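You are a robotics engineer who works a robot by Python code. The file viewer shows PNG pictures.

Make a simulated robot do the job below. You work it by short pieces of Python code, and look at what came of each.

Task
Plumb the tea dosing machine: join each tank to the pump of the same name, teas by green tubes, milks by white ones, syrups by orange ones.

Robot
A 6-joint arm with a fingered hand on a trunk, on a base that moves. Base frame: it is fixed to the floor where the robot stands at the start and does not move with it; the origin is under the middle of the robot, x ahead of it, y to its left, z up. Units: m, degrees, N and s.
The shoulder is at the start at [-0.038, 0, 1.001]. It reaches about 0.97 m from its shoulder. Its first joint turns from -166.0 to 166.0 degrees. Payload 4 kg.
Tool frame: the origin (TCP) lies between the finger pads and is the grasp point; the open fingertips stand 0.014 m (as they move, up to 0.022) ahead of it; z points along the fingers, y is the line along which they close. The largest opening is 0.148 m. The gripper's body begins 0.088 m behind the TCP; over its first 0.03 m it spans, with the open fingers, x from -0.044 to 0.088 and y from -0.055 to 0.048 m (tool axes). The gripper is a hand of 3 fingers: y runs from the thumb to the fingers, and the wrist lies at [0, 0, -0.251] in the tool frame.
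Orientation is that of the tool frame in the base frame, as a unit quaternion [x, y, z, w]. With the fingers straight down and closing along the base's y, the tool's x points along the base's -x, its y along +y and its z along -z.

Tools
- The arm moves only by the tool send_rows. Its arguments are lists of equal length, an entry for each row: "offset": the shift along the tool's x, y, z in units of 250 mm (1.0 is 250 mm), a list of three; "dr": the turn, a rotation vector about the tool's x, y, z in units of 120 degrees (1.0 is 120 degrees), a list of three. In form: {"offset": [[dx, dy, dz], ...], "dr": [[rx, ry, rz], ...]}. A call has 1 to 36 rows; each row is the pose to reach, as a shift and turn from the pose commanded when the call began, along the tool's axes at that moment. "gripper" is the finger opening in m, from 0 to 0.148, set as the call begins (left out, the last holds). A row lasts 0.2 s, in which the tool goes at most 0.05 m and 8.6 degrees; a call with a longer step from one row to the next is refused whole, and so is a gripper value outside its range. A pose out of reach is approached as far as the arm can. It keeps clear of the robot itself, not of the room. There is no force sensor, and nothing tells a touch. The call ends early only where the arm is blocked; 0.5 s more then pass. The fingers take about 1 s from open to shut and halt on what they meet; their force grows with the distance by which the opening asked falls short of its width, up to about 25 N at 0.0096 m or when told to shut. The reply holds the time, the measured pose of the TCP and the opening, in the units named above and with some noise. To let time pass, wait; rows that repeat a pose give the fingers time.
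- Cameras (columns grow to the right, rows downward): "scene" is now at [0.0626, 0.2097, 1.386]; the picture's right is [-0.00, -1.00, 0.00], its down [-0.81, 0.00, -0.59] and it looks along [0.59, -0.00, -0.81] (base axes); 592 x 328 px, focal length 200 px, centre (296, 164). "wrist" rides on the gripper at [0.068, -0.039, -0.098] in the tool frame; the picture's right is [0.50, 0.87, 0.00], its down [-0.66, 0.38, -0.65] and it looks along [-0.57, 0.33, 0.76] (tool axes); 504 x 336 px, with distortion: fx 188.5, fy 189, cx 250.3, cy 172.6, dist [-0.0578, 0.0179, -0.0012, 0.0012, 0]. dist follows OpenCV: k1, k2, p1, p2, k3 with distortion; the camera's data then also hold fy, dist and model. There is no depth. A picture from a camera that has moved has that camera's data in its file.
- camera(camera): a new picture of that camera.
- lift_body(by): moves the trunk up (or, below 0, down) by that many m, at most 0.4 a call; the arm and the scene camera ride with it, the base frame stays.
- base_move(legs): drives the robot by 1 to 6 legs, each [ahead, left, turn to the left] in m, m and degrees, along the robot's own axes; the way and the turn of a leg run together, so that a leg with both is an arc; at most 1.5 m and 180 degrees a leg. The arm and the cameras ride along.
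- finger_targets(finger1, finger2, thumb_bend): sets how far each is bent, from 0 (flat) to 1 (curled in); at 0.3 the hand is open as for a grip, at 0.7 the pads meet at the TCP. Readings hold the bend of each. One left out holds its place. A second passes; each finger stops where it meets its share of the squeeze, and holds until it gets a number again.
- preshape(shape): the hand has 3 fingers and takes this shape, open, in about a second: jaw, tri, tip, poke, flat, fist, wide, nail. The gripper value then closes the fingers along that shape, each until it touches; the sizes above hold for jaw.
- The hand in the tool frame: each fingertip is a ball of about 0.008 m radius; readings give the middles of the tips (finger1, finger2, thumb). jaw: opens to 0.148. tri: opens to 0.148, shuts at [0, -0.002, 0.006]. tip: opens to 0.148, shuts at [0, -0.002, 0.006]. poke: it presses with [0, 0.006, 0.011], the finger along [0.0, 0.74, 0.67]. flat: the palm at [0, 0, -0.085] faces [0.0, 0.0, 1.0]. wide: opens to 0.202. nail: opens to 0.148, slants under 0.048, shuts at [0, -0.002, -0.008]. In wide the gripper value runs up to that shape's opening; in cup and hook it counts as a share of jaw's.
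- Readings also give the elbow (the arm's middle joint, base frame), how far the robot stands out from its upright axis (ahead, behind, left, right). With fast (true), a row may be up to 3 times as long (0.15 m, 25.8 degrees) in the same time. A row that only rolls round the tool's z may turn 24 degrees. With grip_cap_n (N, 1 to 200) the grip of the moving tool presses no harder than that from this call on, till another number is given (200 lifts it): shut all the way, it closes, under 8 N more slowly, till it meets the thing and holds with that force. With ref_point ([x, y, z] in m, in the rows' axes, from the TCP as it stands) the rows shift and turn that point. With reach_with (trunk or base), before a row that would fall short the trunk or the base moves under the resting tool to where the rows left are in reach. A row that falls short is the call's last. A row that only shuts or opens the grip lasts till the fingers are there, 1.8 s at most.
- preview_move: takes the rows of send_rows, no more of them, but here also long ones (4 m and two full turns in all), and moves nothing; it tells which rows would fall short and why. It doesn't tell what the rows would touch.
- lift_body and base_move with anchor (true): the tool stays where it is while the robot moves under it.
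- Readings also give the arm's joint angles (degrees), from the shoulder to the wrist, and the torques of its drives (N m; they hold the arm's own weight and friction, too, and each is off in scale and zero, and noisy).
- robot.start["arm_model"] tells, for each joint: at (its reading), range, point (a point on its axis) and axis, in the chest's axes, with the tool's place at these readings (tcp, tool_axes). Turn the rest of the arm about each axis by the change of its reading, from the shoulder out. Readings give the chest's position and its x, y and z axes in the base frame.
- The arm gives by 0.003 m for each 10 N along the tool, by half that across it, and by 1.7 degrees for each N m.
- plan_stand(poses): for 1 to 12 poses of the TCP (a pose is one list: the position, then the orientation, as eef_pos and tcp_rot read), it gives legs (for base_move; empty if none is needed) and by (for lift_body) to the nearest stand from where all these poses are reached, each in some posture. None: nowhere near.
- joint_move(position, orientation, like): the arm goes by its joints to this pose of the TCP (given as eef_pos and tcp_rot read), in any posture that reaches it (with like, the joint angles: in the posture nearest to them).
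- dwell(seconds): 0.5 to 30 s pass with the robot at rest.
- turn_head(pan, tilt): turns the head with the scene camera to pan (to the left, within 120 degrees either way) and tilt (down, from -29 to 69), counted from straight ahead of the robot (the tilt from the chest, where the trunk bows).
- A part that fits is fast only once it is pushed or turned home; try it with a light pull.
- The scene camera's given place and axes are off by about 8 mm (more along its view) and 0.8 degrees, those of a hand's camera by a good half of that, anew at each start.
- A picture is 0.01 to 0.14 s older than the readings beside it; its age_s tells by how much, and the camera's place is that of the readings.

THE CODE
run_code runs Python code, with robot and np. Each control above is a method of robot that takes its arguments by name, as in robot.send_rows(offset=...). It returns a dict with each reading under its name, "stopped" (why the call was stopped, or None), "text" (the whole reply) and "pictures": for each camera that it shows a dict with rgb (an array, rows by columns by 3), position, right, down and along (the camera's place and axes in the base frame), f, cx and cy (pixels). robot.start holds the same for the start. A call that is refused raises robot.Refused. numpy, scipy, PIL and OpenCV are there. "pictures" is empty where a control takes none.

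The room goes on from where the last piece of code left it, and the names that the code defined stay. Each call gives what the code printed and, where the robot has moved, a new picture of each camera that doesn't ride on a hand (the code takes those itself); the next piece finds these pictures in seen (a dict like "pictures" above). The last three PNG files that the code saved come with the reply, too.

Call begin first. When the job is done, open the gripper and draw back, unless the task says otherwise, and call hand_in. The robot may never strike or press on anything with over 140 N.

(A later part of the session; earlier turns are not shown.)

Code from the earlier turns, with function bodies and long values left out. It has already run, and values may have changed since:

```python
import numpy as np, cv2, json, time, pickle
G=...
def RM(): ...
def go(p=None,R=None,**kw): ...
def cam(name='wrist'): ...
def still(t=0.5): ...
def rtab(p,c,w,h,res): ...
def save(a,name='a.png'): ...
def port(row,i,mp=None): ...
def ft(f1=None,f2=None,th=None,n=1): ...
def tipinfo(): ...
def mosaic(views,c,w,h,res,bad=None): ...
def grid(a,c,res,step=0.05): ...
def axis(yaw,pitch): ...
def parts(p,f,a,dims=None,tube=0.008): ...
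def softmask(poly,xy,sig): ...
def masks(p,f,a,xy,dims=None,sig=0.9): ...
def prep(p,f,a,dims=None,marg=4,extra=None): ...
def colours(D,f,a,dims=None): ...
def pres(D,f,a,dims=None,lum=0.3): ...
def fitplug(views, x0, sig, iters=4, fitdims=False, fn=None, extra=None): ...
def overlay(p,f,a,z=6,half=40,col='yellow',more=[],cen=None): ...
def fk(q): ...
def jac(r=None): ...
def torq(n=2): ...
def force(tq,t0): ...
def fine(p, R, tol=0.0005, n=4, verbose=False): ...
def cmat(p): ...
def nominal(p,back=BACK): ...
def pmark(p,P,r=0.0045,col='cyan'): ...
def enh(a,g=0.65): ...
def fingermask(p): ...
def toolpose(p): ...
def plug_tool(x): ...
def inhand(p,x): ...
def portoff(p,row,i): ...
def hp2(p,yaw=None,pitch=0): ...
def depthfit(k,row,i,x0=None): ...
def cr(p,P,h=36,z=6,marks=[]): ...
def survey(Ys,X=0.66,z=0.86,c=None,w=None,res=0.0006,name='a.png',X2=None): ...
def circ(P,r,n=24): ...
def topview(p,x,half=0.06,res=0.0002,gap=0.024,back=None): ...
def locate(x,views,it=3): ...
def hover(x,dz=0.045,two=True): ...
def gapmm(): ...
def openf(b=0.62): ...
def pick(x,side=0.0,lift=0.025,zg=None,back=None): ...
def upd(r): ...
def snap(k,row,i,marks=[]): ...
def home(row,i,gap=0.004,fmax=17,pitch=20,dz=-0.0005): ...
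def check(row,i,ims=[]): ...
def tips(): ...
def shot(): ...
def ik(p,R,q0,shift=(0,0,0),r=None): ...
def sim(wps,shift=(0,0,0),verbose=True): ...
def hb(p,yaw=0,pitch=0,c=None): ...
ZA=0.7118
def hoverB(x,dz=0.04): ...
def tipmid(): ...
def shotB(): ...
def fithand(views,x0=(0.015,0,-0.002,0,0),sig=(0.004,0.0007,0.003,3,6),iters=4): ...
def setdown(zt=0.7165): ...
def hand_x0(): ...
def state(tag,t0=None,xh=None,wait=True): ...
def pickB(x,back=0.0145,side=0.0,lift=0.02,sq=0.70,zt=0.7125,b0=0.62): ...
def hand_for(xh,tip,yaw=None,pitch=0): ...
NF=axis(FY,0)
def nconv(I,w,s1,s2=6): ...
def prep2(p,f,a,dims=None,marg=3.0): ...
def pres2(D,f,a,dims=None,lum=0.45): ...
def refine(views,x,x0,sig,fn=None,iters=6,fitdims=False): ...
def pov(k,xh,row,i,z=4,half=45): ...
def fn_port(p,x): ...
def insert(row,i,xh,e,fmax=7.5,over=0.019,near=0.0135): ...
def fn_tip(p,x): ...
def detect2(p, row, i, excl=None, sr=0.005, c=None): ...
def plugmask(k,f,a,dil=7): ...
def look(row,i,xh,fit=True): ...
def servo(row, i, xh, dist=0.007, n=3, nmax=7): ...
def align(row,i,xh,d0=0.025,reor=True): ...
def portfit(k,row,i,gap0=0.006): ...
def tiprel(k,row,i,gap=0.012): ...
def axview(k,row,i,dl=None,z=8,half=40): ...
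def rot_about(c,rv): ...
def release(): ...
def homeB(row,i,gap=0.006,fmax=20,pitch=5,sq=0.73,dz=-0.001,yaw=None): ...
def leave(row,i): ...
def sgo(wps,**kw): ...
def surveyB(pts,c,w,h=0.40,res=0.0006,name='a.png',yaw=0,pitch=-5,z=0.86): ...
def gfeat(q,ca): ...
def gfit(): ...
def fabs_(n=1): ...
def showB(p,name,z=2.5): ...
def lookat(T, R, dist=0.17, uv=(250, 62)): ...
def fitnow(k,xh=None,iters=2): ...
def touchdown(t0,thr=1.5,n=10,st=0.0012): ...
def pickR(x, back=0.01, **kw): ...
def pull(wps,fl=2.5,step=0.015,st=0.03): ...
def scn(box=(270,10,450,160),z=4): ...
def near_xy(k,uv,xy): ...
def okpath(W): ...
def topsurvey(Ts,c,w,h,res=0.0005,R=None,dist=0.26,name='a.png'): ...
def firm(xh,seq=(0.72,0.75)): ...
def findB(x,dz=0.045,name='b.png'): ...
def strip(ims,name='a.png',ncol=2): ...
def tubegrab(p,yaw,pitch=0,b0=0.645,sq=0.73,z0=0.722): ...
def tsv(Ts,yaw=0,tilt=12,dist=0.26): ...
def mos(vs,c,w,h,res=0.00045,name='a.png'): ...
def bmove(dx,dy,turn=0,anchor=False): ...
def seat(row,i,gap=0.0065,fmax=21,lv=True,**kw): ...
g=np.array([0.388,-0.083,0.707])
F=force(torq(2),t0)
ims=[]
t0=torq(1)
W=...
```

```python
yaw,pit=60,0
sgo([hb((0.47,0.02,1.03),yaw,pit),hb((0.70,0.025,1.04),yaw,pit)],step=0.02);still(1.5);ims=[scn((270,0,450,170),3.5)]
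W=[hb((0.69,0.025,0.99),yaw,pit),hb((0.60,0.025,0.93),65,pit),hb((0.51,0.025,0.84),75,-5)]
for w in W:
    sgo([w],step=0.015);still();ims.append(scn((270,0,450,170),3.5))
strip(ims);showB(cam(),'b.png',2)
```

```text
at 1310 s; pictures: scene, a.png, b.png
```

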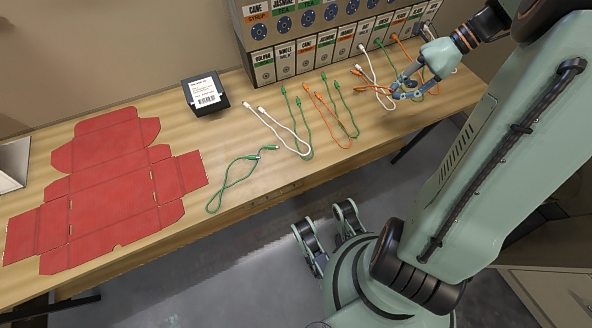

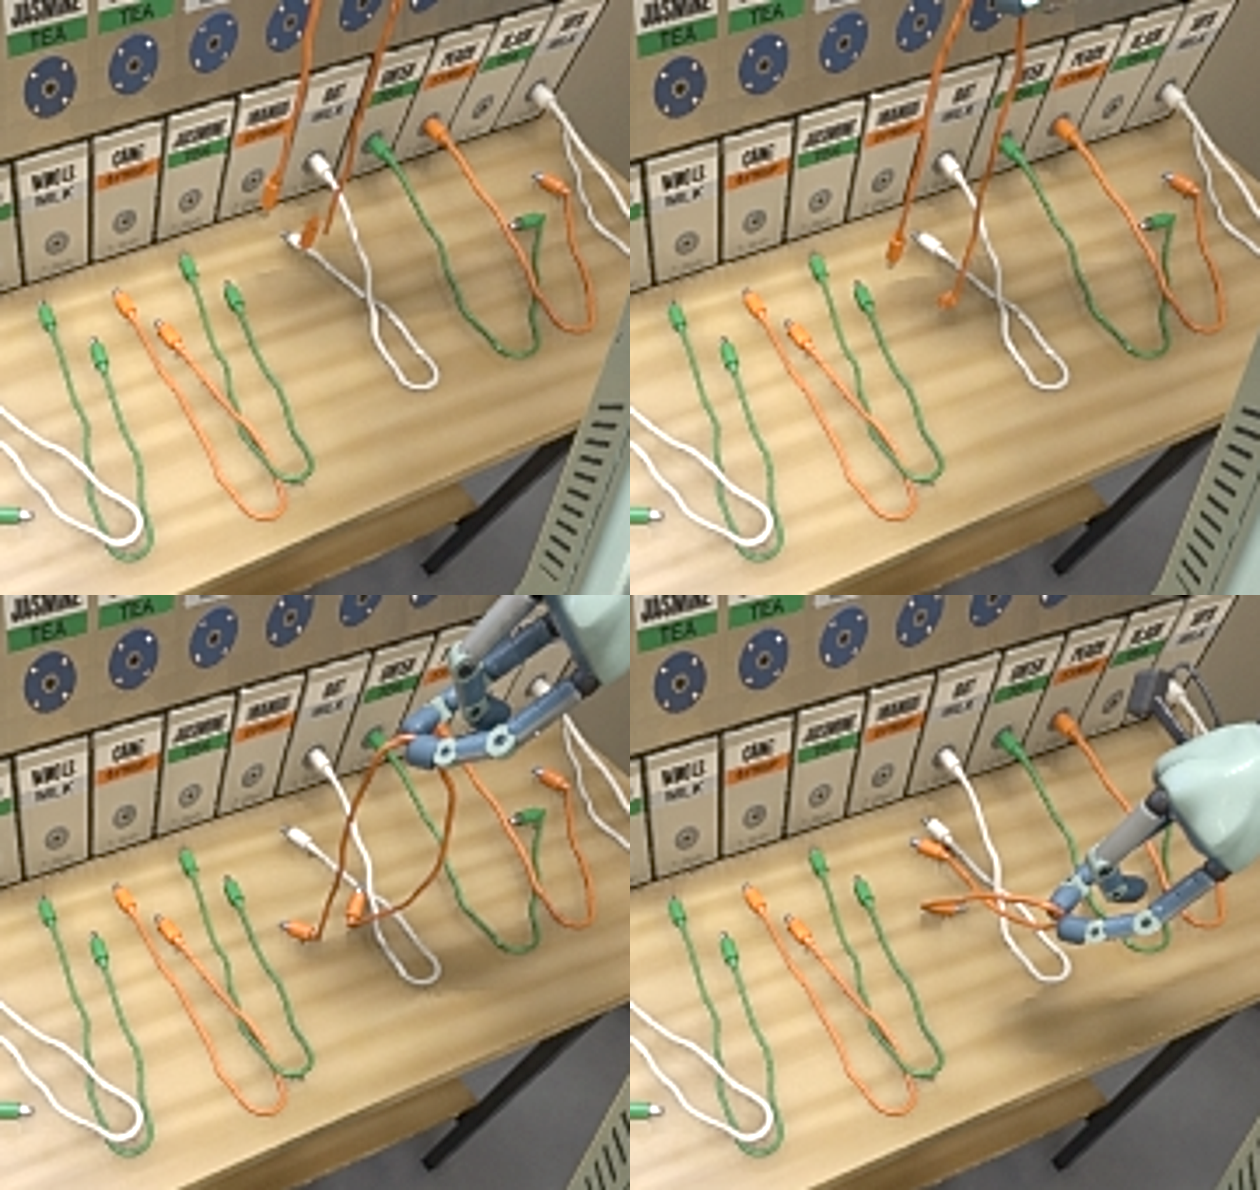

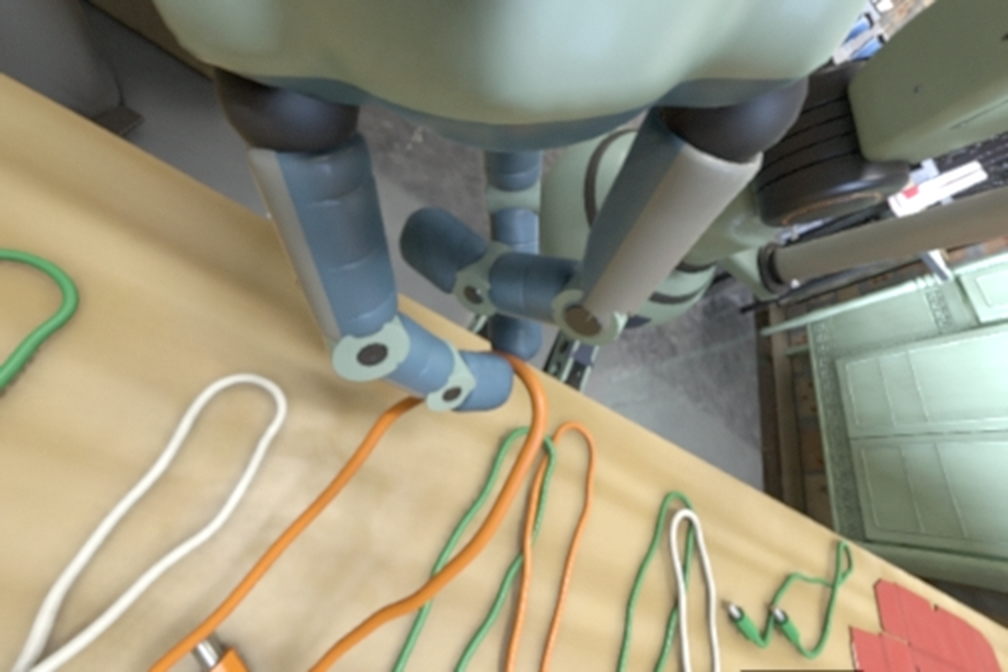

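```python
ims=[]
W=[hb((0.46,0.025,0.81),85,-10),hb((0.42,0.025,0.77),88,-10),hb((0.405,0.025,0.725),90,-10)]
print(okpath(W))
for w in W:
    sgo([w],step=0.012);still();ims.append(scn((290,20,450,170),3))
strip(ims,ncol=3);showB(cam(),'b.png',2)
```

```text
True
at 1316 s; pictures: scene, a.png, b.png
```

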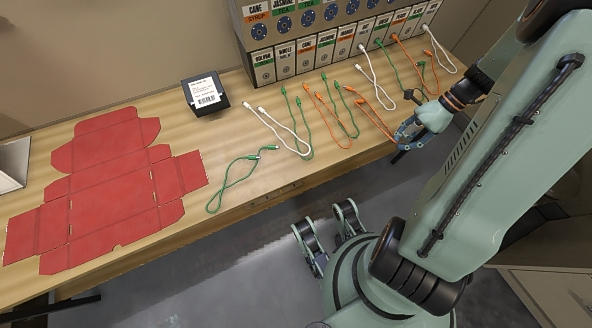

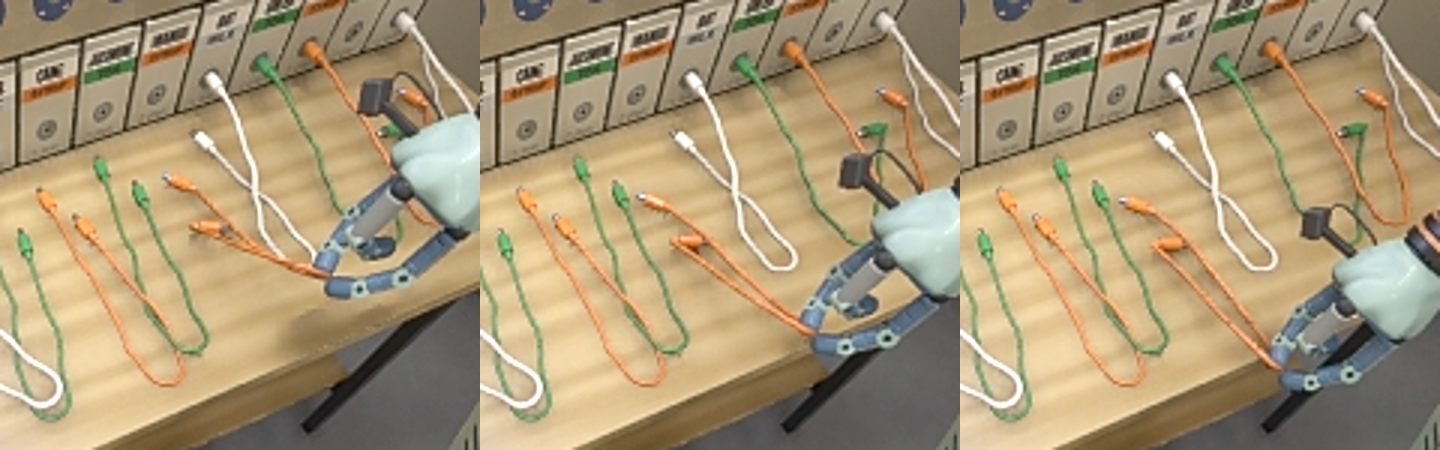

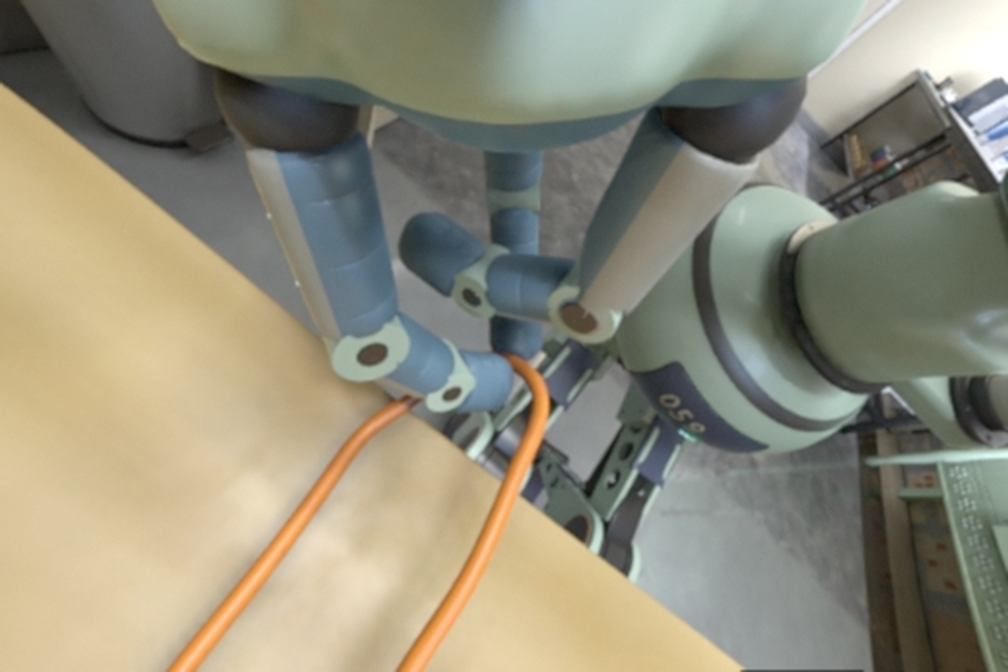

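```python
sgo([hb((0.41,0.02,0.714),90,-10)],step=0.006)
ft(0.68,0.68);ft(0.645,0.645);go(G.cp+[0,0,0.06],step=0.015);openf(0.62)
sgo([hb((0.55,-0.05,0.86),40,-10)])
vs=tsv([(0.58,0.03),(0.70,0.03)])
mos(vs,(0.63,0.03,0.709),0.36,0.42,res=0.0005);
```

```text
at 1327 s; pictures: scene, a.png
```

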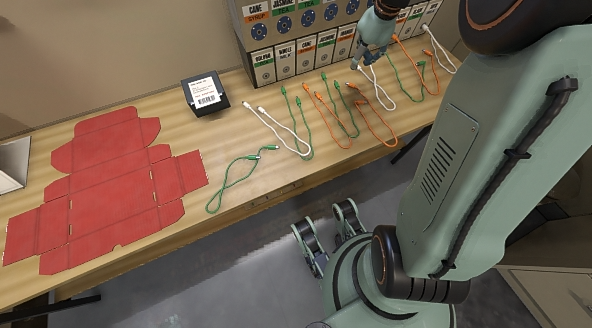

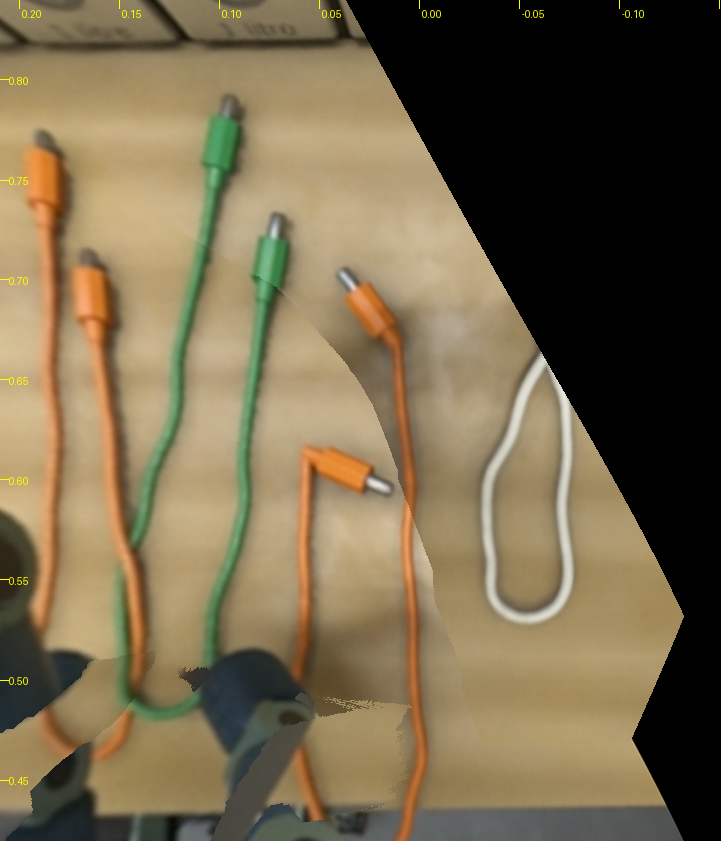

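```python
def grab(x,**kw):
    x=findB(np.array(x,float));xh=pickB(x,**kw);return firm(xh)
def toport(row,i,xh,up=0.03,via=[]):
    P=port(row,i);W=[(G.cp+[0,0,up],G.cR)]+via+[hand_for(xh,P-0.04*NF+[0,0,0.004])]
    if not sim(W+[hand_for(xh,P+0.012*NF)]): raise RuntimeError('sim')
    sgo(W,step=0.015);xh,e=align(row,i,xh);save(np.hstack(G.ims),'c.png');return xh,e
sgo([hb((0.66,0.0,0.80),30,-5)])
xh=grab([0.695,0.030,ZA,40,0])
xh,e=toport('T',5,xh)
```

```text
plug [ 6.93800e-01  3.11000e-02  7.11800e-01  3.52761e+01 -3.65300e-01] 1.15
down 0.7136 [0.6803 0.0217 0.7136] [0.  0.2 2.2]
shut r [12.  15.3 29.8] z [  9.6   8.1 -38.7] gap 9.5 mid [-1.3  5.   8.8] bend [0.66, 0.65, 1.0] [-0.2 -1.   2. ]
up plug [18.5  3.  -0.6] [ 3.8 -4.9] tips [1.3 1.8 2. ] rel z -2.6 gap 10.6 [-0.9 -0.5  0.7] cost 0.82
sq 0.72 plug [18.6  0.2  2.2] [ 0.2 -4.6] tips [ 1.7 -0.8  4. ] rel z -1.8 gap 11.3  cost 0.88
sq 0.75 plug [19.5  0.1  3.9] [-0.5 -2.1] tips [ 2.1 -1.4  5.8] rel z -1.9 gap 8.1  cost 1.07
r [13.8 10.8 27.6] z [  6.5   5.3 -39.6] gap 8.1 mid [1.4 2.7 5.9] bend [0.66, 0.69, 1.0]
sim ok True end [32. 27.  0. 92. 71. 28. 91.] margin [122.  91.  99.  45.  85.  58.  81.] min|q6| 28.0 maxstep 4.0 E 0.0
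 hand [18.8 -1.2  4.9] [ 2.3 -0.9] port ([1.3, -1.0], 0.89, 1.0) tip-port [-27.1  -2.1   2.1] axis [4.  1.3] gap 8.1
 hand [18.9 -1.   4.7] [2.  0.4] port ([0.9, -1.9], 0.88, 0.95) tip-port [-13.3  -1.4   1.2] axis [0.8 1.6] gap 8.1
 hand [18.9 -0.9  4.6] [1.8 0.7] port ([0.9, -1.9], 0.88, 0.95) tip-port [-13.3  -1.4   1.2] axis [0.6 1.9] gap 8.1
 hand [19.1 -0.9  4.8] [ 4.3 -3.2] port ([0.4, -1.3], 0.88, 0.89) tip-port [-8.2  1.2 -1.9] axis [ 3.2 -1.9] gap 8.1
 hand [19.  -0.8  4.4] [1.  2.3] port ([1.0, -1.2], 0.89, 0.78) tip-port [-6.7 -1.5  2.2] axis [-0.1  3.5] gap 8.1
 hand [18.9 -1.1  5.1] [ 4.2 -2.9] port ([0.3, 0.1], 0.89, 0.86) tip-port [-6.4  1.4 -2.8] axis [ 3.1 -1.7] gap 8.1
 hand [19.  -0.7  4.4] [0.9 2.6] port ([0.6, -1.1], 0.9, 0.77) tip-port [-6.1 -1.1  1.4] axis [-0.2  3.8] gap 8.1
 hand [18.9 -1.1  5.1] [ 4.1 -2.6] port ([1.1, -0.4], 0.89, 0.87) tip-port [-7.9  1.3 -1.1] axis [ 2.9 -1.5] gap 8.1
 hand [19.  -0.7  4.4] [0.8 2.7] port ([1.5, -1.4], 0.9, 0.77) tip-port [-6.  -1.1  1.4] axis [-0.3  3.9] gap 8.1
at 1360 s; pictures: scene, b.png, a.png, c.png
```

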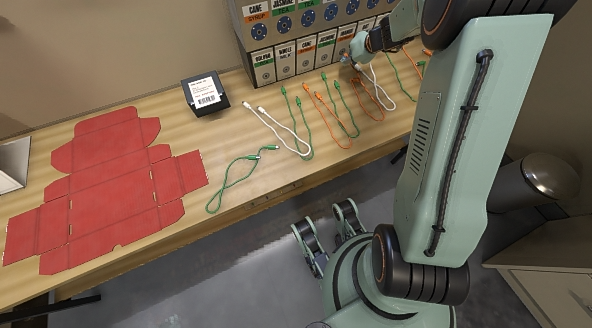

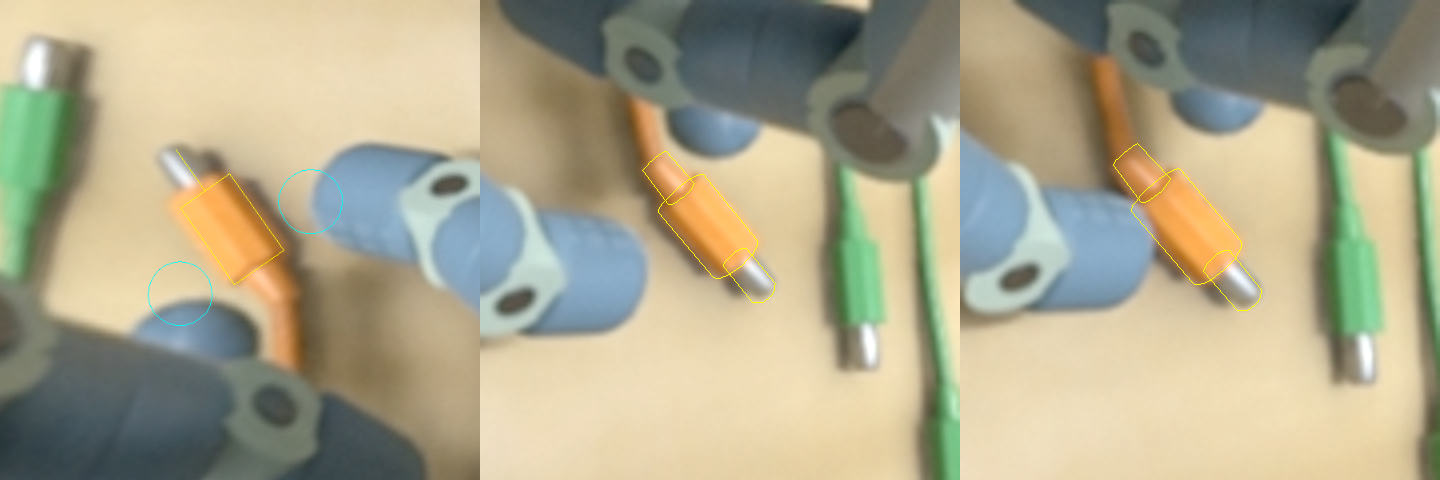

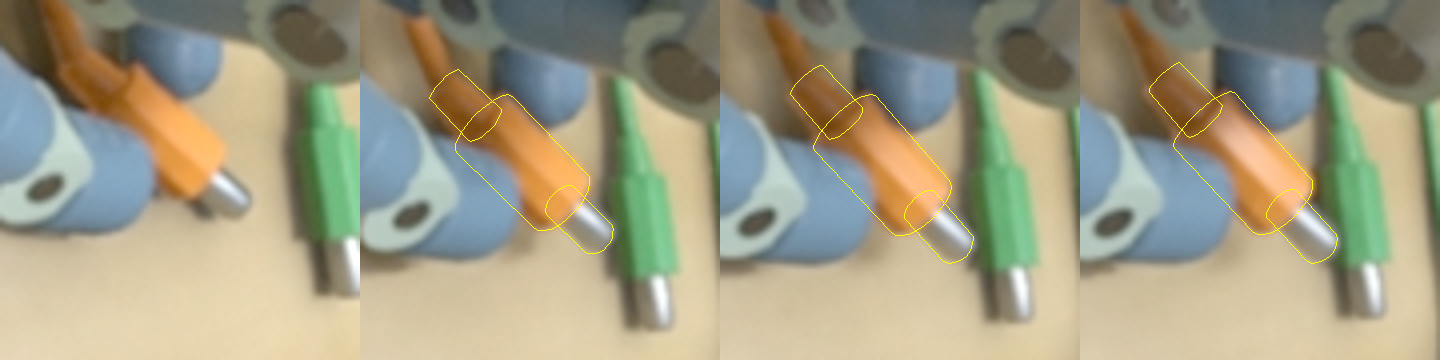

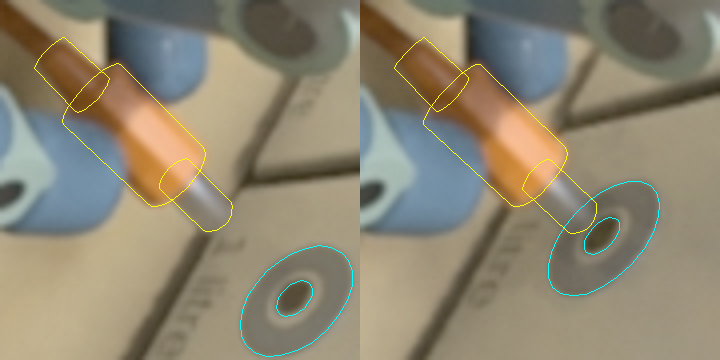

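```python
r_=insert('T',5,xh,e,fmax=7.5);print(r_)
```

```text
-4.0:[0.3, -0.1, -0.8] -2.5:[-0.4, 0.0, 0.3] -1.0:[-0.4, 0.1, -0.2] 0.5:[-0.3, 0.4, -0.3] 2.0:[-0.3, 0.8, -0.8] 3.5:[-1.6, 0.5, -0.6] 5.0:[-3.9, 0.8, 0.2] 6.5:[-5.3, 1.0, -0.7] 8.0:[-7.0, 0.2, 0.3] 9.5:[-10.1, 0.7, 0.3]
gap 10.0 [0.2 0.4] [0.7 4.3] tips [-24.6  -0.5  -0.3] r [14.7 11.1 28.2] z [  7.2   6.6 -40.9] gap 7.8 mid [1.8 4.9 6.9] bend [0.65, 0.69, 1.0]
[1.00391826e-02 2.37691923e-04 3.69915700e-04 6.59154759e-01
 4.26501459e+00]
at 1366 s; pictures: scene, a.png
```

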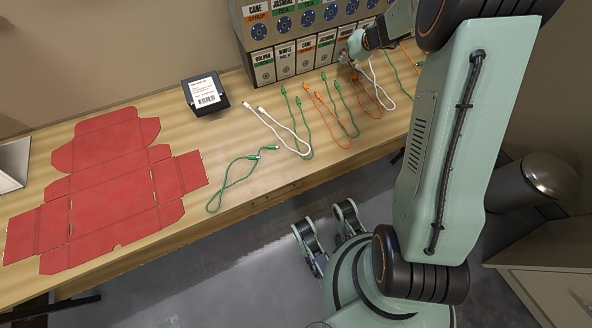

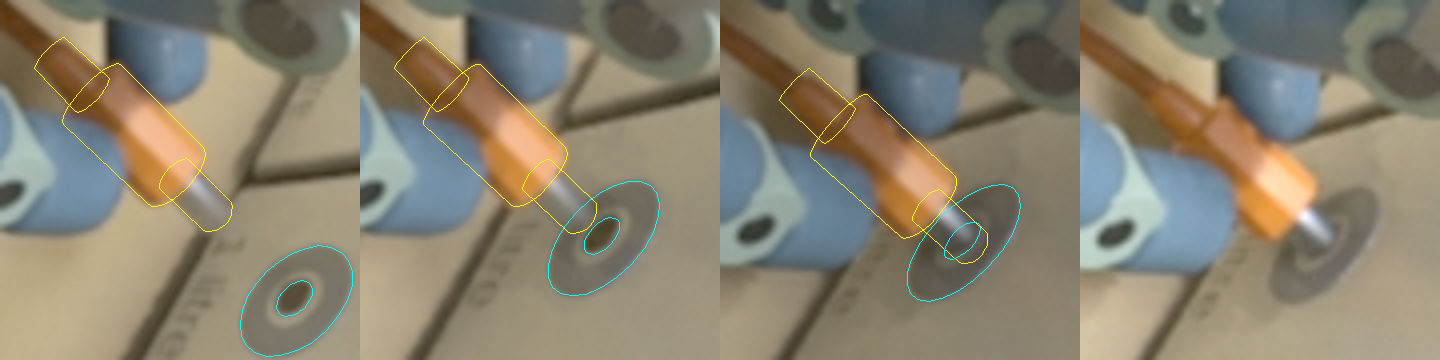

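```python
def nudge(row,i,steps,fmax=12):
    P=port(row,i);G.etol=0.03
    try:
        for d in steps:
            go(G.cp+np.array(d)*0.001);F=force(torq(2),G.t0);print(d,F.round(1),((tipmid()-P)*1000).round(1),round(gapmm(),1))
            if F[0]<-fmax or gapmm()<5: break
    finally: G.etol=0.012
    k=cam();save(np.hstack([axview(k,row,i,None,6),enh(cr(k,P-0.015*NF,40,6))]))
nudge('T',5,[(0,0.4,2),(1,0,0.5),(1,0,0),(1,0,0)])
```

```text
(0, 0.4, 2) [-7.8 -0.3  0.5] [-24.3   0.9  -0.9] 9.3
(1, 0, 0.5) [-7.4  0.6  0.2] [-23.1   0.5  -0.4] 9.3
(1, 0, 0) [-8.9  0.   0.1] [-22.6   0.6  -0.4] 9.3
(1, 0, 0) [-11.7   0.3   0.3] [-21.8   0.3   0.8] 8.7
at 1370 s; pictures: scene, a.png
```

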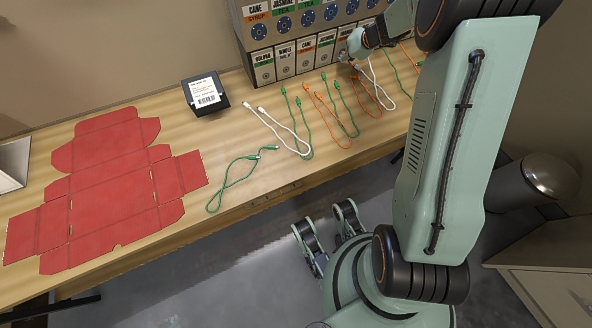

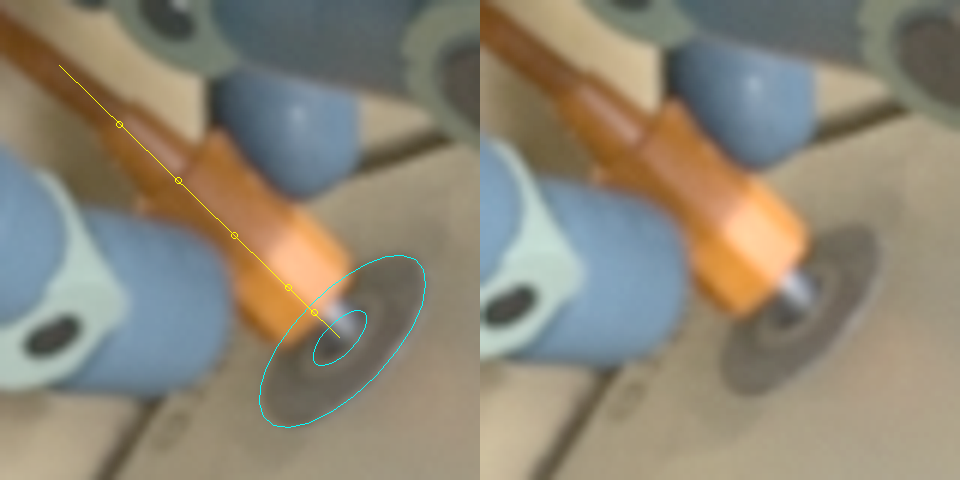

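```python
def seat(row,i,gap=0.0065,fmax=21,lv=True,**kw):
    release();k=cam();i0=axview(k,row,i,None,4.5)
    G.etol=0.03
    try:
        ims=homeB(row,i,gap=gap,fmax=fmax,**kw)
        m=((tipmid()-port(row,i))*1000);print('tips',m.round(1))
        strip([i0]+ims[:3],'a.png',4)
        if lv and -33.5<m[0]<-27: leave(row,i)
    finally: G.etol=0.012
seat('T',5,0.007)
```

```text
[-4.6  0.  -0.9] [-39.   -0.9   0.4] r [ 9.7  9.2 27.7] z [  5.9   5.6 -38. ] gap 2.2 mid [0.2 2.6 5.8] bend [0.7, 0.69, 1.0]
[-6.1, 0.2, -1.6]@[-39.3, -1.4, 2.0] g2
[-8.1, 0.2, -1.3]@[-38.9, -2.2, 0.8] g3
[-9.5, 0.1, -0.9]@[-37.7, -1.1, -0.7] g2
[-13.5, 0.4, -1.0]@[-37.2, -2.5, -0.3] g2
[-15.1, 0.4, -0.3]@[-36.5, -1.4, -1.4] g2
[-17.8, 0.4, 0.6]@[-35.1, -1.6, -3.8] g2
[-21.6, 0.6, 2.3]@[-34.8, -0.6, -2.0] g3
tips [-34.8  -0.6  -2. ]
at 1384 s; pictures: scene, a.png
```

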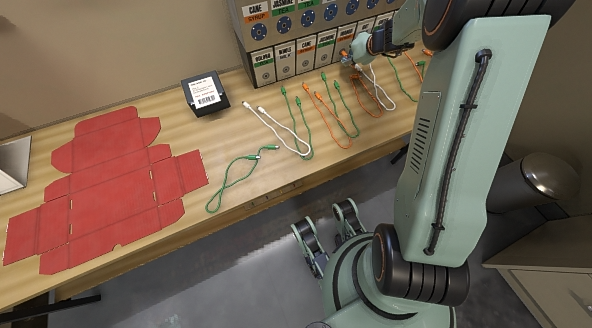

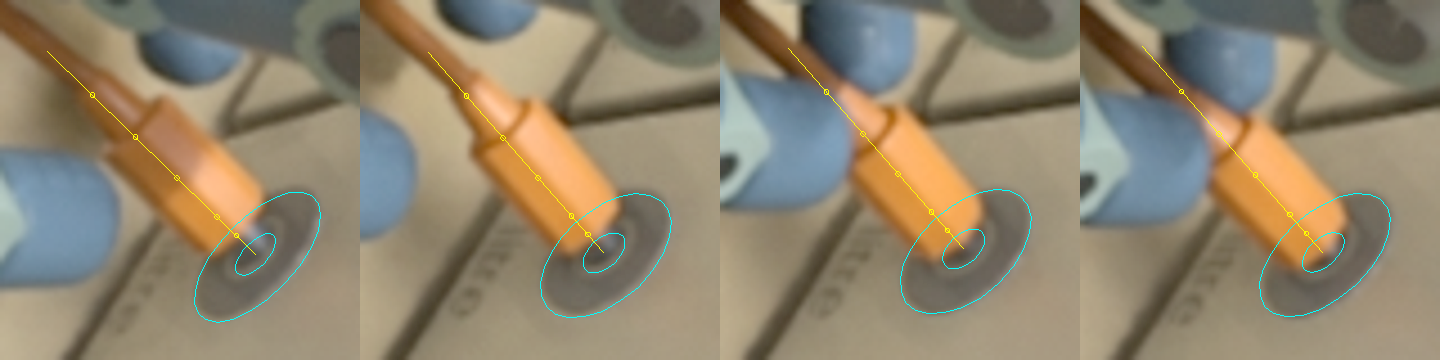

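```python
def press(row,i,fmax=24,n=10,tz=0.0,ty=0.0):
    # push home with the tips kept on the port axis (position feedback), with a small wiggle
    P=port(row,i);G.etol=0.035;out=[]
    try:
        k=cam();m,dl=tiprel(k,row,i,0.003);dl=np.zeros(3) if dl is None else dl
        F=force(torq(1),G.t0);hi=0
        for j in range(n):
            m=tipmid()-P-dl;wg=[(0,.0008),(.0008,0),(0,-.0008),(-.0008,0)][j%4]
            dx=0.0015 if F[0]>-fmax+3 else 0.0
            go(G.cp+NF*dx+np.array([0,np.clip(0.7*(ty+wg[0]-m[1]),-.0015,.0015),np.clip(0.7*(tz+wg[1]-m[2]),-.0015,.0015)]));F=force(torq(1),G.t0)
            m=tipmid()-P-dl;out.append('%s@%s g%.0f'%(np.round(F,1).tolist(),np.round(m*1000,1).tolist(),gapmm()))
            hi=hi+1 if F[0]<-fmax+3 else 0
            if hi>=4 or m[0]>-0.026: break
    finally: G.etol=0.012
    print('\n'.join(out));k=cam();m,dl=tiprel(k,row,i,0.001)
    im=[axview(k,row,i,dl,4.5),enh(cr(k,P-0.02*NF,40,4.5))];save(np.hstack(im));return im
im=press('T',5)
```

```text
[-12.3, 0.0, -1.1]@[-31.8, -0.0, -3.6] g3
[-13.7, -0.0, -1.4]@[-31.2, -0.8, -0.5] g3
[-16.0, -0.9, -1.8]@[-33.3, -0.1, -0.5] g3
[-19.8, -0.4, -0.8]@[-29.9, 0.1, 0.1] g2
[-19.6, -0.5, -0.8]@[-30.6, -0.5, -1.3] g3
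[-19.5, -1.9, -2.0]@[-29.6, 0.2, 0.4] g2
[-22.4, -1.6, -0.6]@[-28.3, 1.3, 0.1] g2
[-22.6, 0.9, -0.4]@[-28.2, 0.8, 0.2] g2
[-20.0, 1.5, -1.4]@[-27.9, -0.0, 0.6] g2
[-23.6, 1.1, -0.4]@[-27.5, -0.1, 0.6] g2
at 1389 s; pictures: scene, a.png
```

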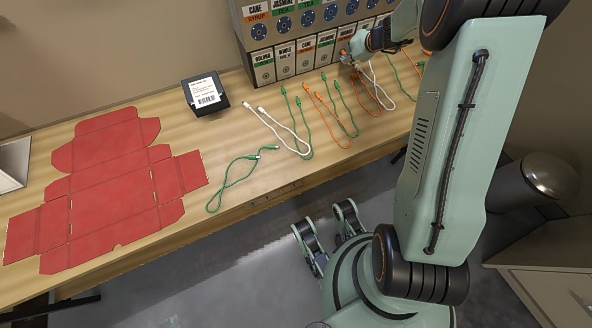

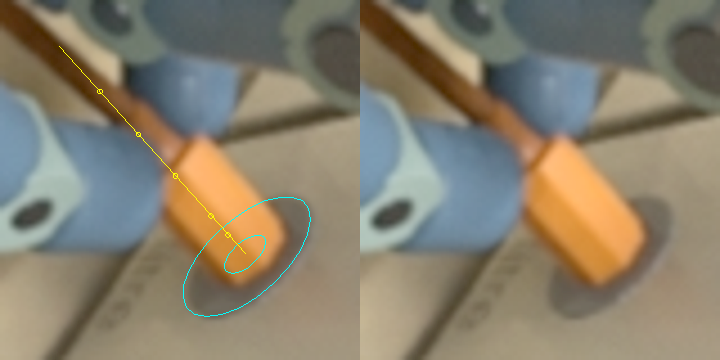

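```python
G.etol=0.035;leave('T',5);G.etol=0.012
sgo([hb((0.70,0.0,0.88),10,-5)])
vs=tsv([(0.70,0.0)])
a1=mos(vs,(0.66,0.02,0.709),0.30,0.34,res=0.0006)
k=cam('scene');c=(0.60,0.42,0.709);a2=np.array(grid(rtab(k,c,0.6,0.45,0.0007),c,0.0007,0.05));strip([a1,a2])
```

```text
at 1398 s; pictures: scene, b.png, a.png
```

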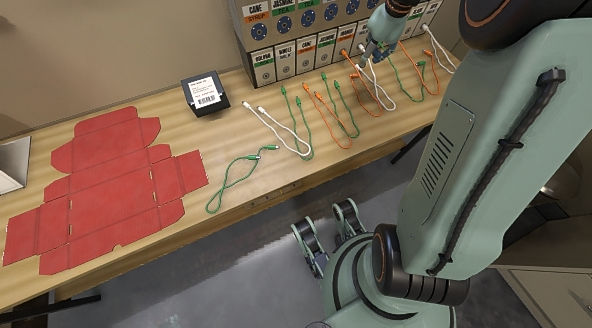

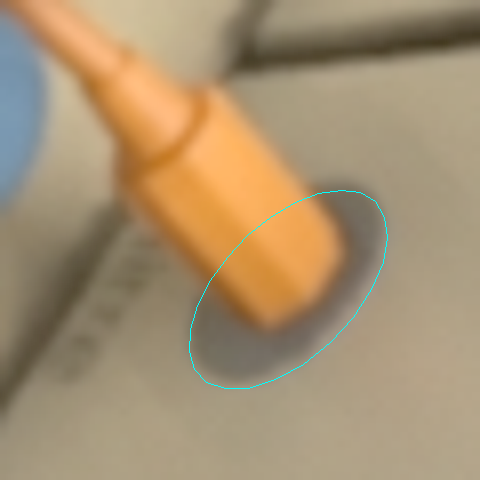

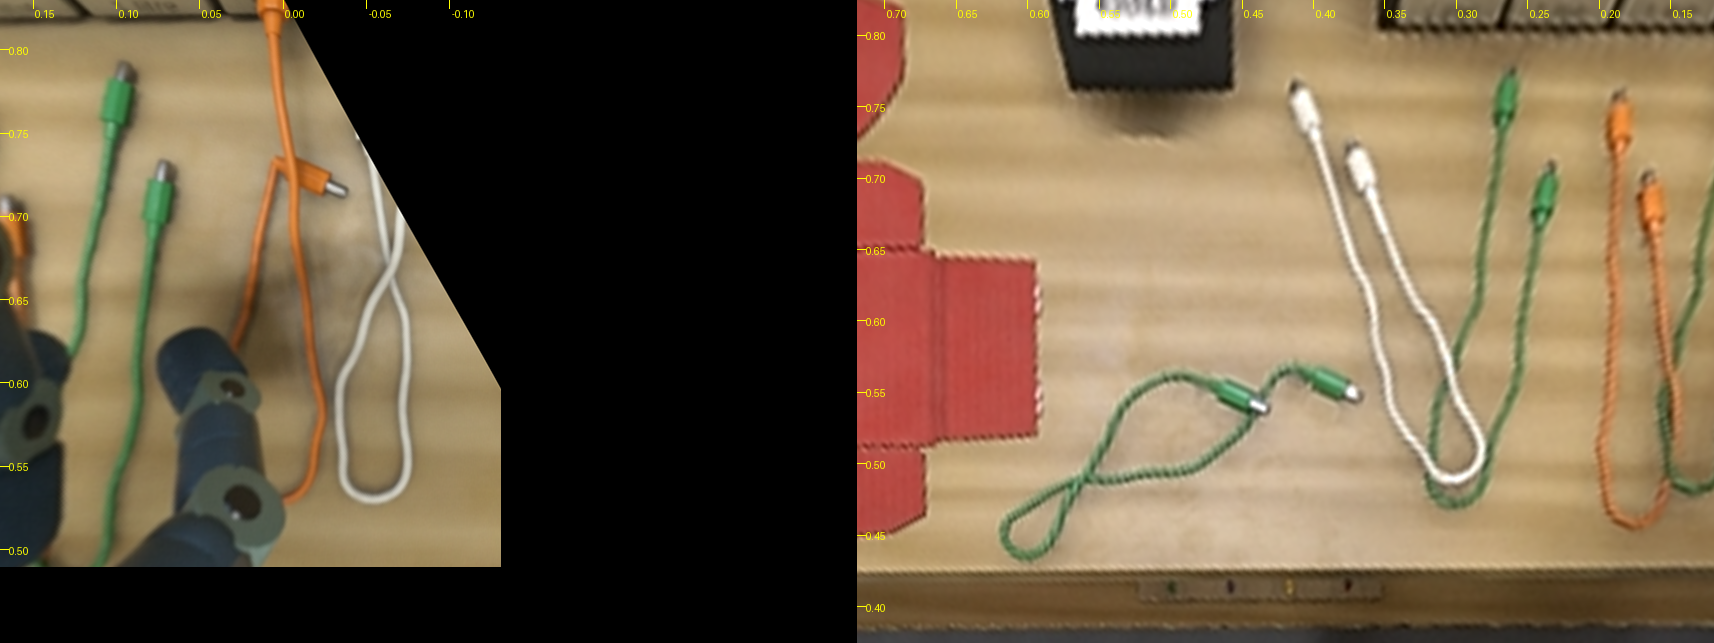

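```python
sgo([hb((0.62,-0.05,0.95),30,-5)])
r=robot.turn_head(pan=55,tilt=60);upd(r);k=cam('scene')
save(cv2.resize(k['rgb'],None,fx=2,fy=2,interpolation=cv2.INTER_CUBIC),'a.png')
c=(0.3,0.9,0.0);save(np.array(grid(rtab(k,c,1.6,1.4,0.002),c,0.002,0.2)),'b.png')
r=robot.turn_head(pan=-25,tilt=65);upd(r)
print(G.last['stands out'])
```

```text
[0.481, 0.311, 0.348, 0.444]
at 1403 s; pictures: scene, a.png, b.png
```

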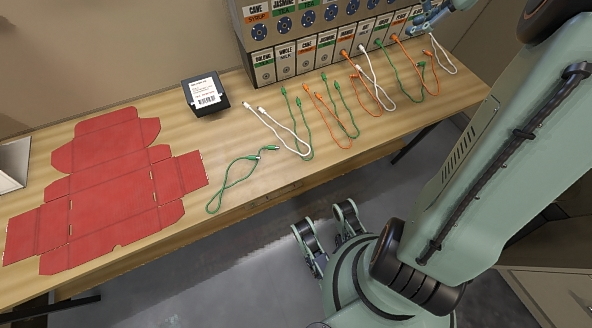

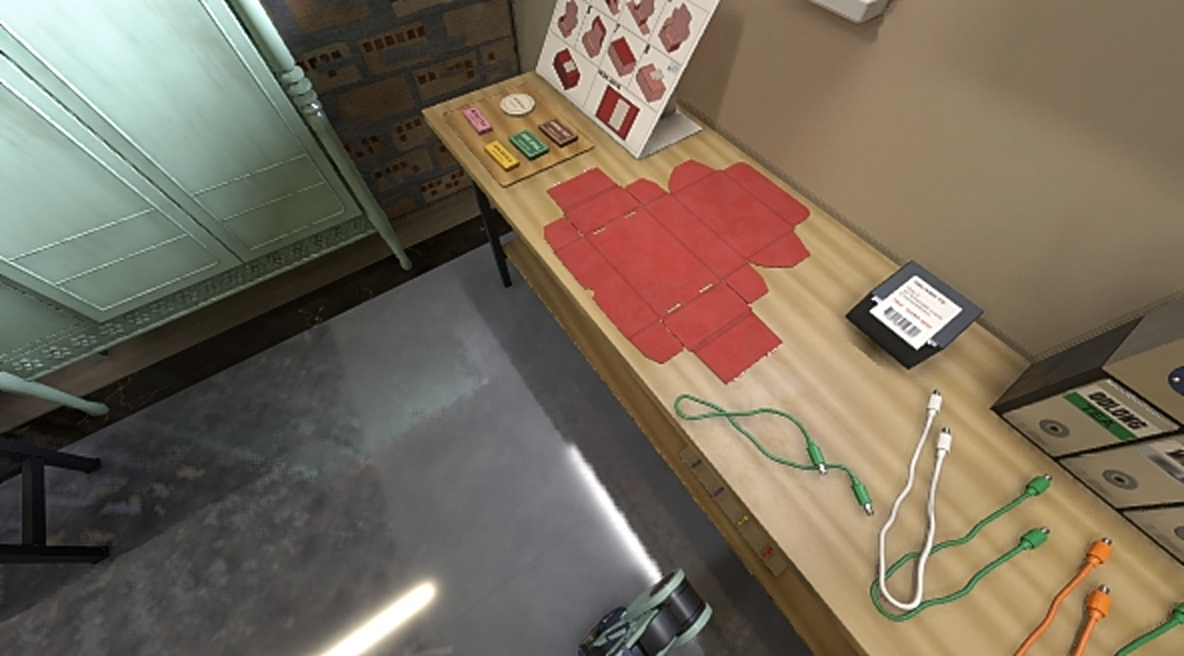

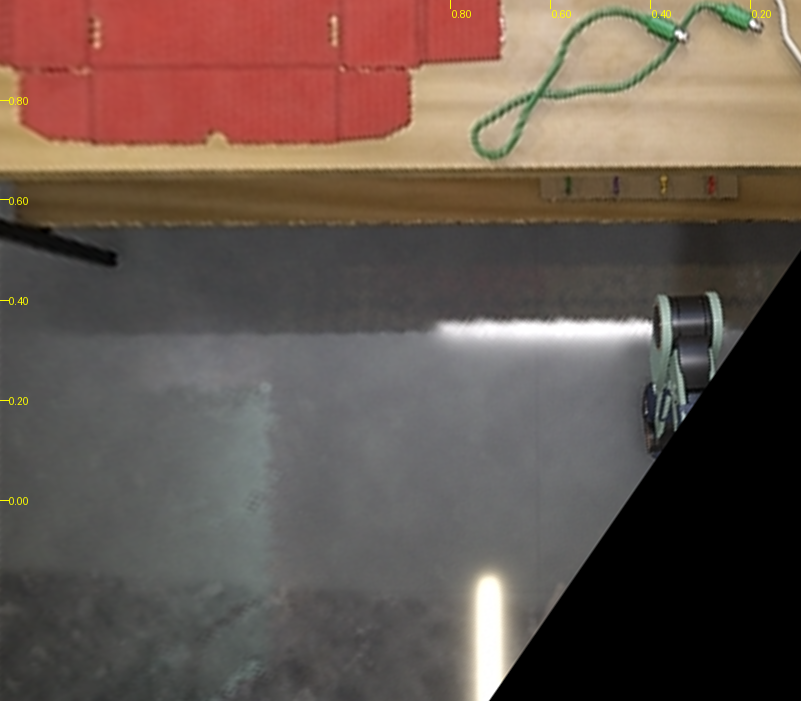

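```python
bmove(0,0.64)
ft(0.635,0.635)
W=[hb((0.47,0.57,0.85),45,-10),hb((0.425,0.605,0.76),50,-10)]
print(okpath(W),sim(W));sgo(W);still();k1=cam()
sgo([hb((0.42,0.575,0.765),50,-10)]);still();k2=cam()
c=(0.46,0.59,0.7073)
strip([np.array(grid(rtab(k,c,0.13,0.13,0.0002),c,0.0002,0.02)) for k in (k1,k2)]);print(G.last['joint angles'])
```

```text
None [-0.0789, 0.9166, 15.6] chest [0.118 0.908 0.882] pinch [0.614 0.593 0.95 ] [55.7, 12.6, 0.0, 82.6, 47.9, 77.5, 84.6]
sim ok True end [ 67.  16.   0. 114.  43.  68.  37.] margin [ 97.  96.  99.  33. 116.  36.  87.] min|q6| 68.0 maxstep 4.0 E 0.0
True True
[69.6, 19.2, 0.0, 108.5, 41.4, 71.0, 36.9]
at 1414 s; pictures: scene, a.png
```

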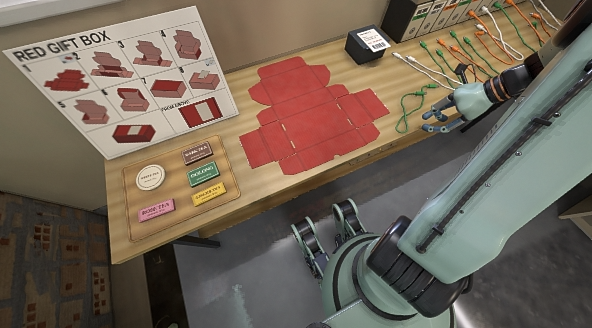

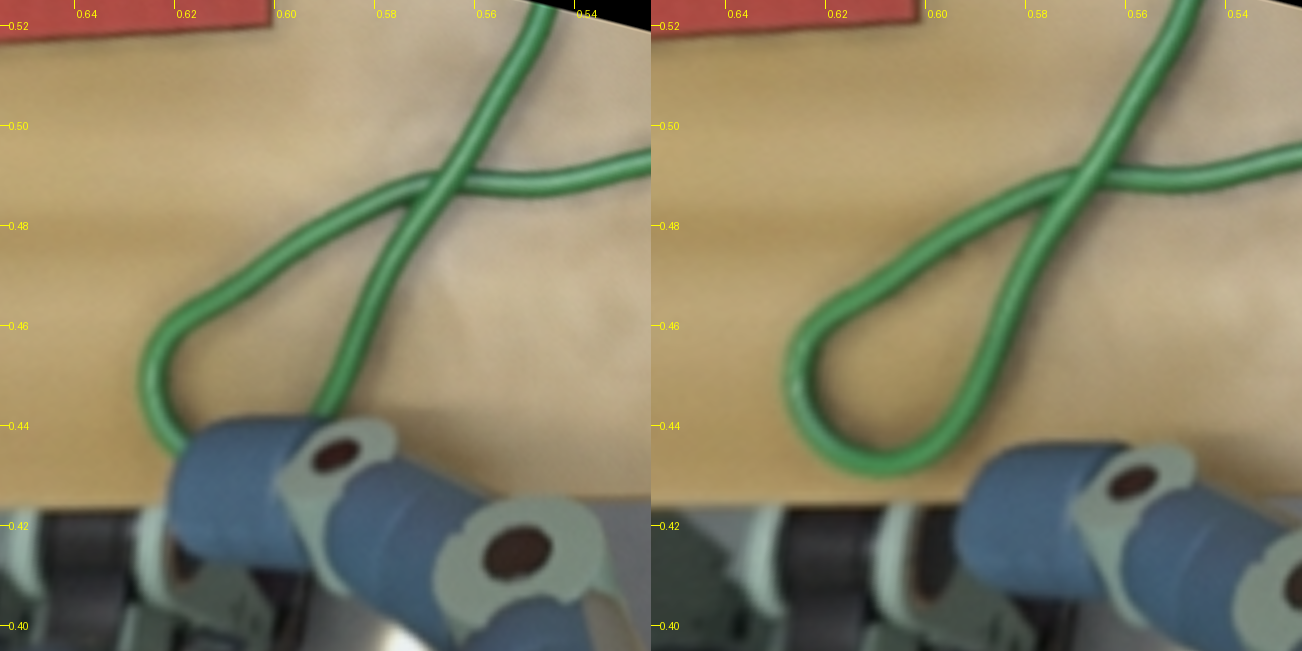

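```python
g=tubegrab((0.4345,0.6165),50,-12)
go(G.cp+[0,0,0.02],step=0.008);still();shotB();print(tipinfo());save(np.hstack(G.ims))
```

```text
down [0.4345 0.6165 0.7136] [0.4347 0.6153 0.7148] [ 0.9 -0.2  2.3]
r [ 7.5  8.2 28. ] z [  4.5   4.5 -40.9] gap -0.8 mid [-0.1  1.8  4.5] bend [0.71, 0.7, 1.0] [ 0.6 -0.2 -1. ] [0.4381 0.6202 0.7177]
r [ 7.5  8.2 28.6] z [  4.5   4.5 -40.5] gap -0.8 mid [-0.1  1.8  4.5] bend [0.71, 0.7, 1.0]
at 1428 s; pictures: scene, a.png
```

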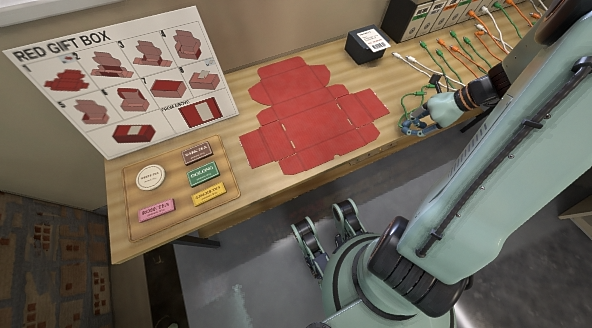

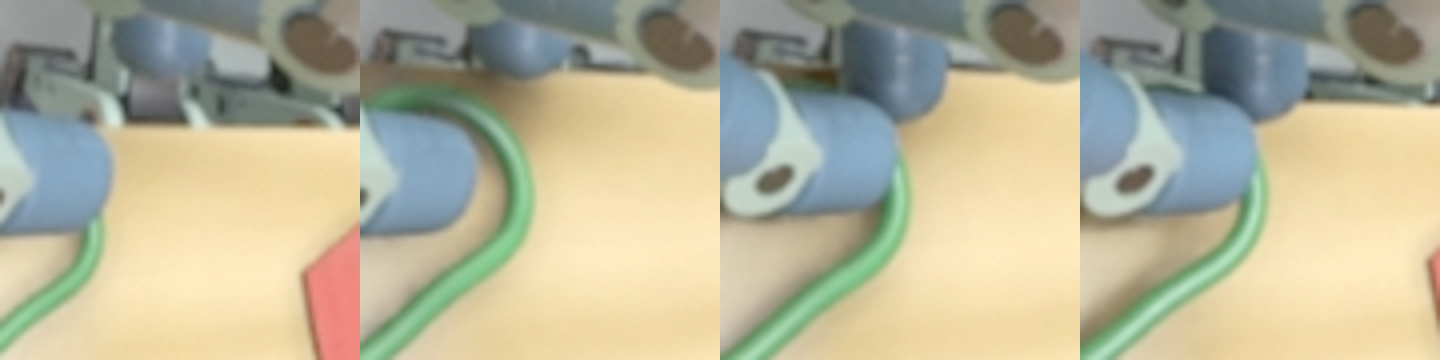

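```python
G.ims=[]
sgo([hb((0.405,0.622,0.728),50,-12),hb((0.402,0.622,0.716),50,-12)],step=0.008)
ft(0.68,0.68);ft(0.65,0.65);still();shotB();t0=torq(2)
go(G.cp+[0,0,-0.006],step=0.004);F=force(torq(2),t0);print(F.round(1),tipmid().round(4))
go(G.cp+[0,0,-0.004],step=0.004);F=force(torq(2),t0);print(F.round(1),tipmid().round(4));shotB()
ft(0.69,0.69);ft(0.735,0.735,None,2);print(tipinfo(),tipmid().round(4));shotB()
go(G.cp+[0.005,-0.005,0.03],step=0.008);still();shotB();print(tipinfo());save(np.hstack(G.ims))
```

```text
[ 0.2 -0.2 -0.4] [0.4019 0.6209 0.7096]
[-0.2 -0.6  1.7] [0.4018 0.6213 0.7071]
r [ 6.9  8.3 27.5] z [  3.2   4.2 -39. ] gap -1.4 mid [-0.8  2.   3.7] bend [0.71, 0.71, 1.0] [0.404  0.6258 0.71  ]
r [ 5.   5.9 28.5] z [  3.8   3.7 -39.9] gap -5.5 mid [-0.6  1.4  3.8] bend [0.72, 0.72, 1.0]
at 1440 s; pictures: scene, a.png
```

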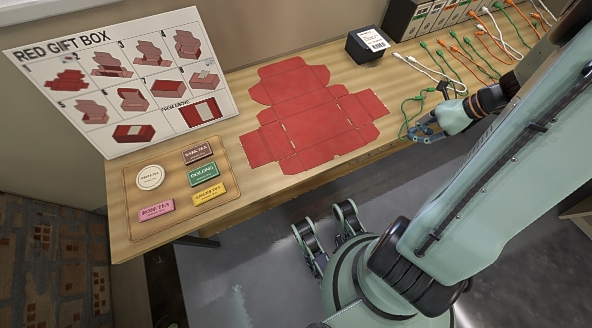

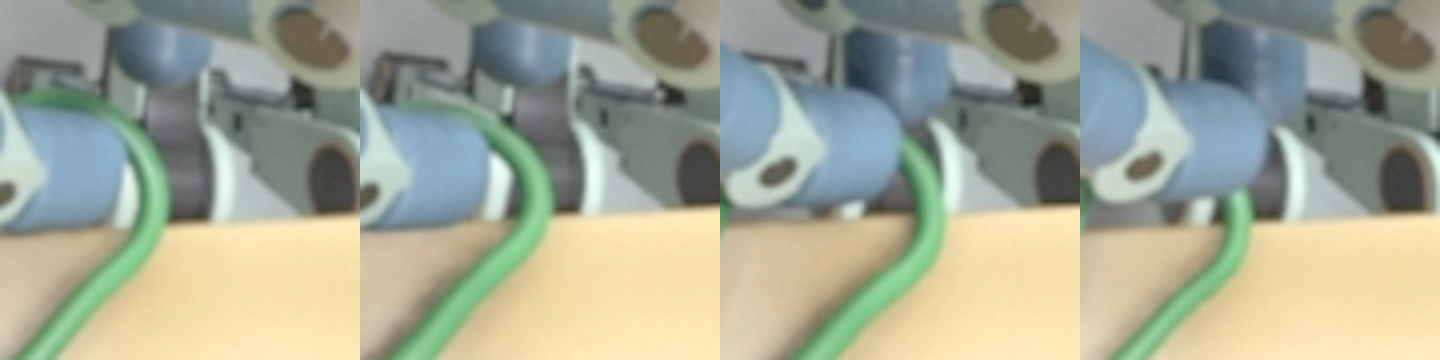

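```python
openf(0.645)
W=[hb((0.40,0.585,0.765),50,-32)]
print(okpath(W),sim(W));sgo(W);still();k1=cam()
sgo([hb((0.375,0.60,0.755),50,-32)]);still();k2=cam()
c=(0.43,0.61,0.7073)
strip([np.array(grid(rtab(k,c,0.12,0.12,0.0002),c,0.0002,0.02)) for k in (k1,k2)]);print(G.last['joint angles'])
```

```text
sim ok True end [ 61.   8.   0. 117.  25.  54.  54.] margin [ 97.  92.  99.  28. 121.  52. 118.] min|q6| 54.0 maxstep 4.0 E 0.0
True True
[62.8, 6.3, 0.0, 122.5, 25.9, 51.0, 50.3]
at 1443 s; pictures: scene, a.png
```

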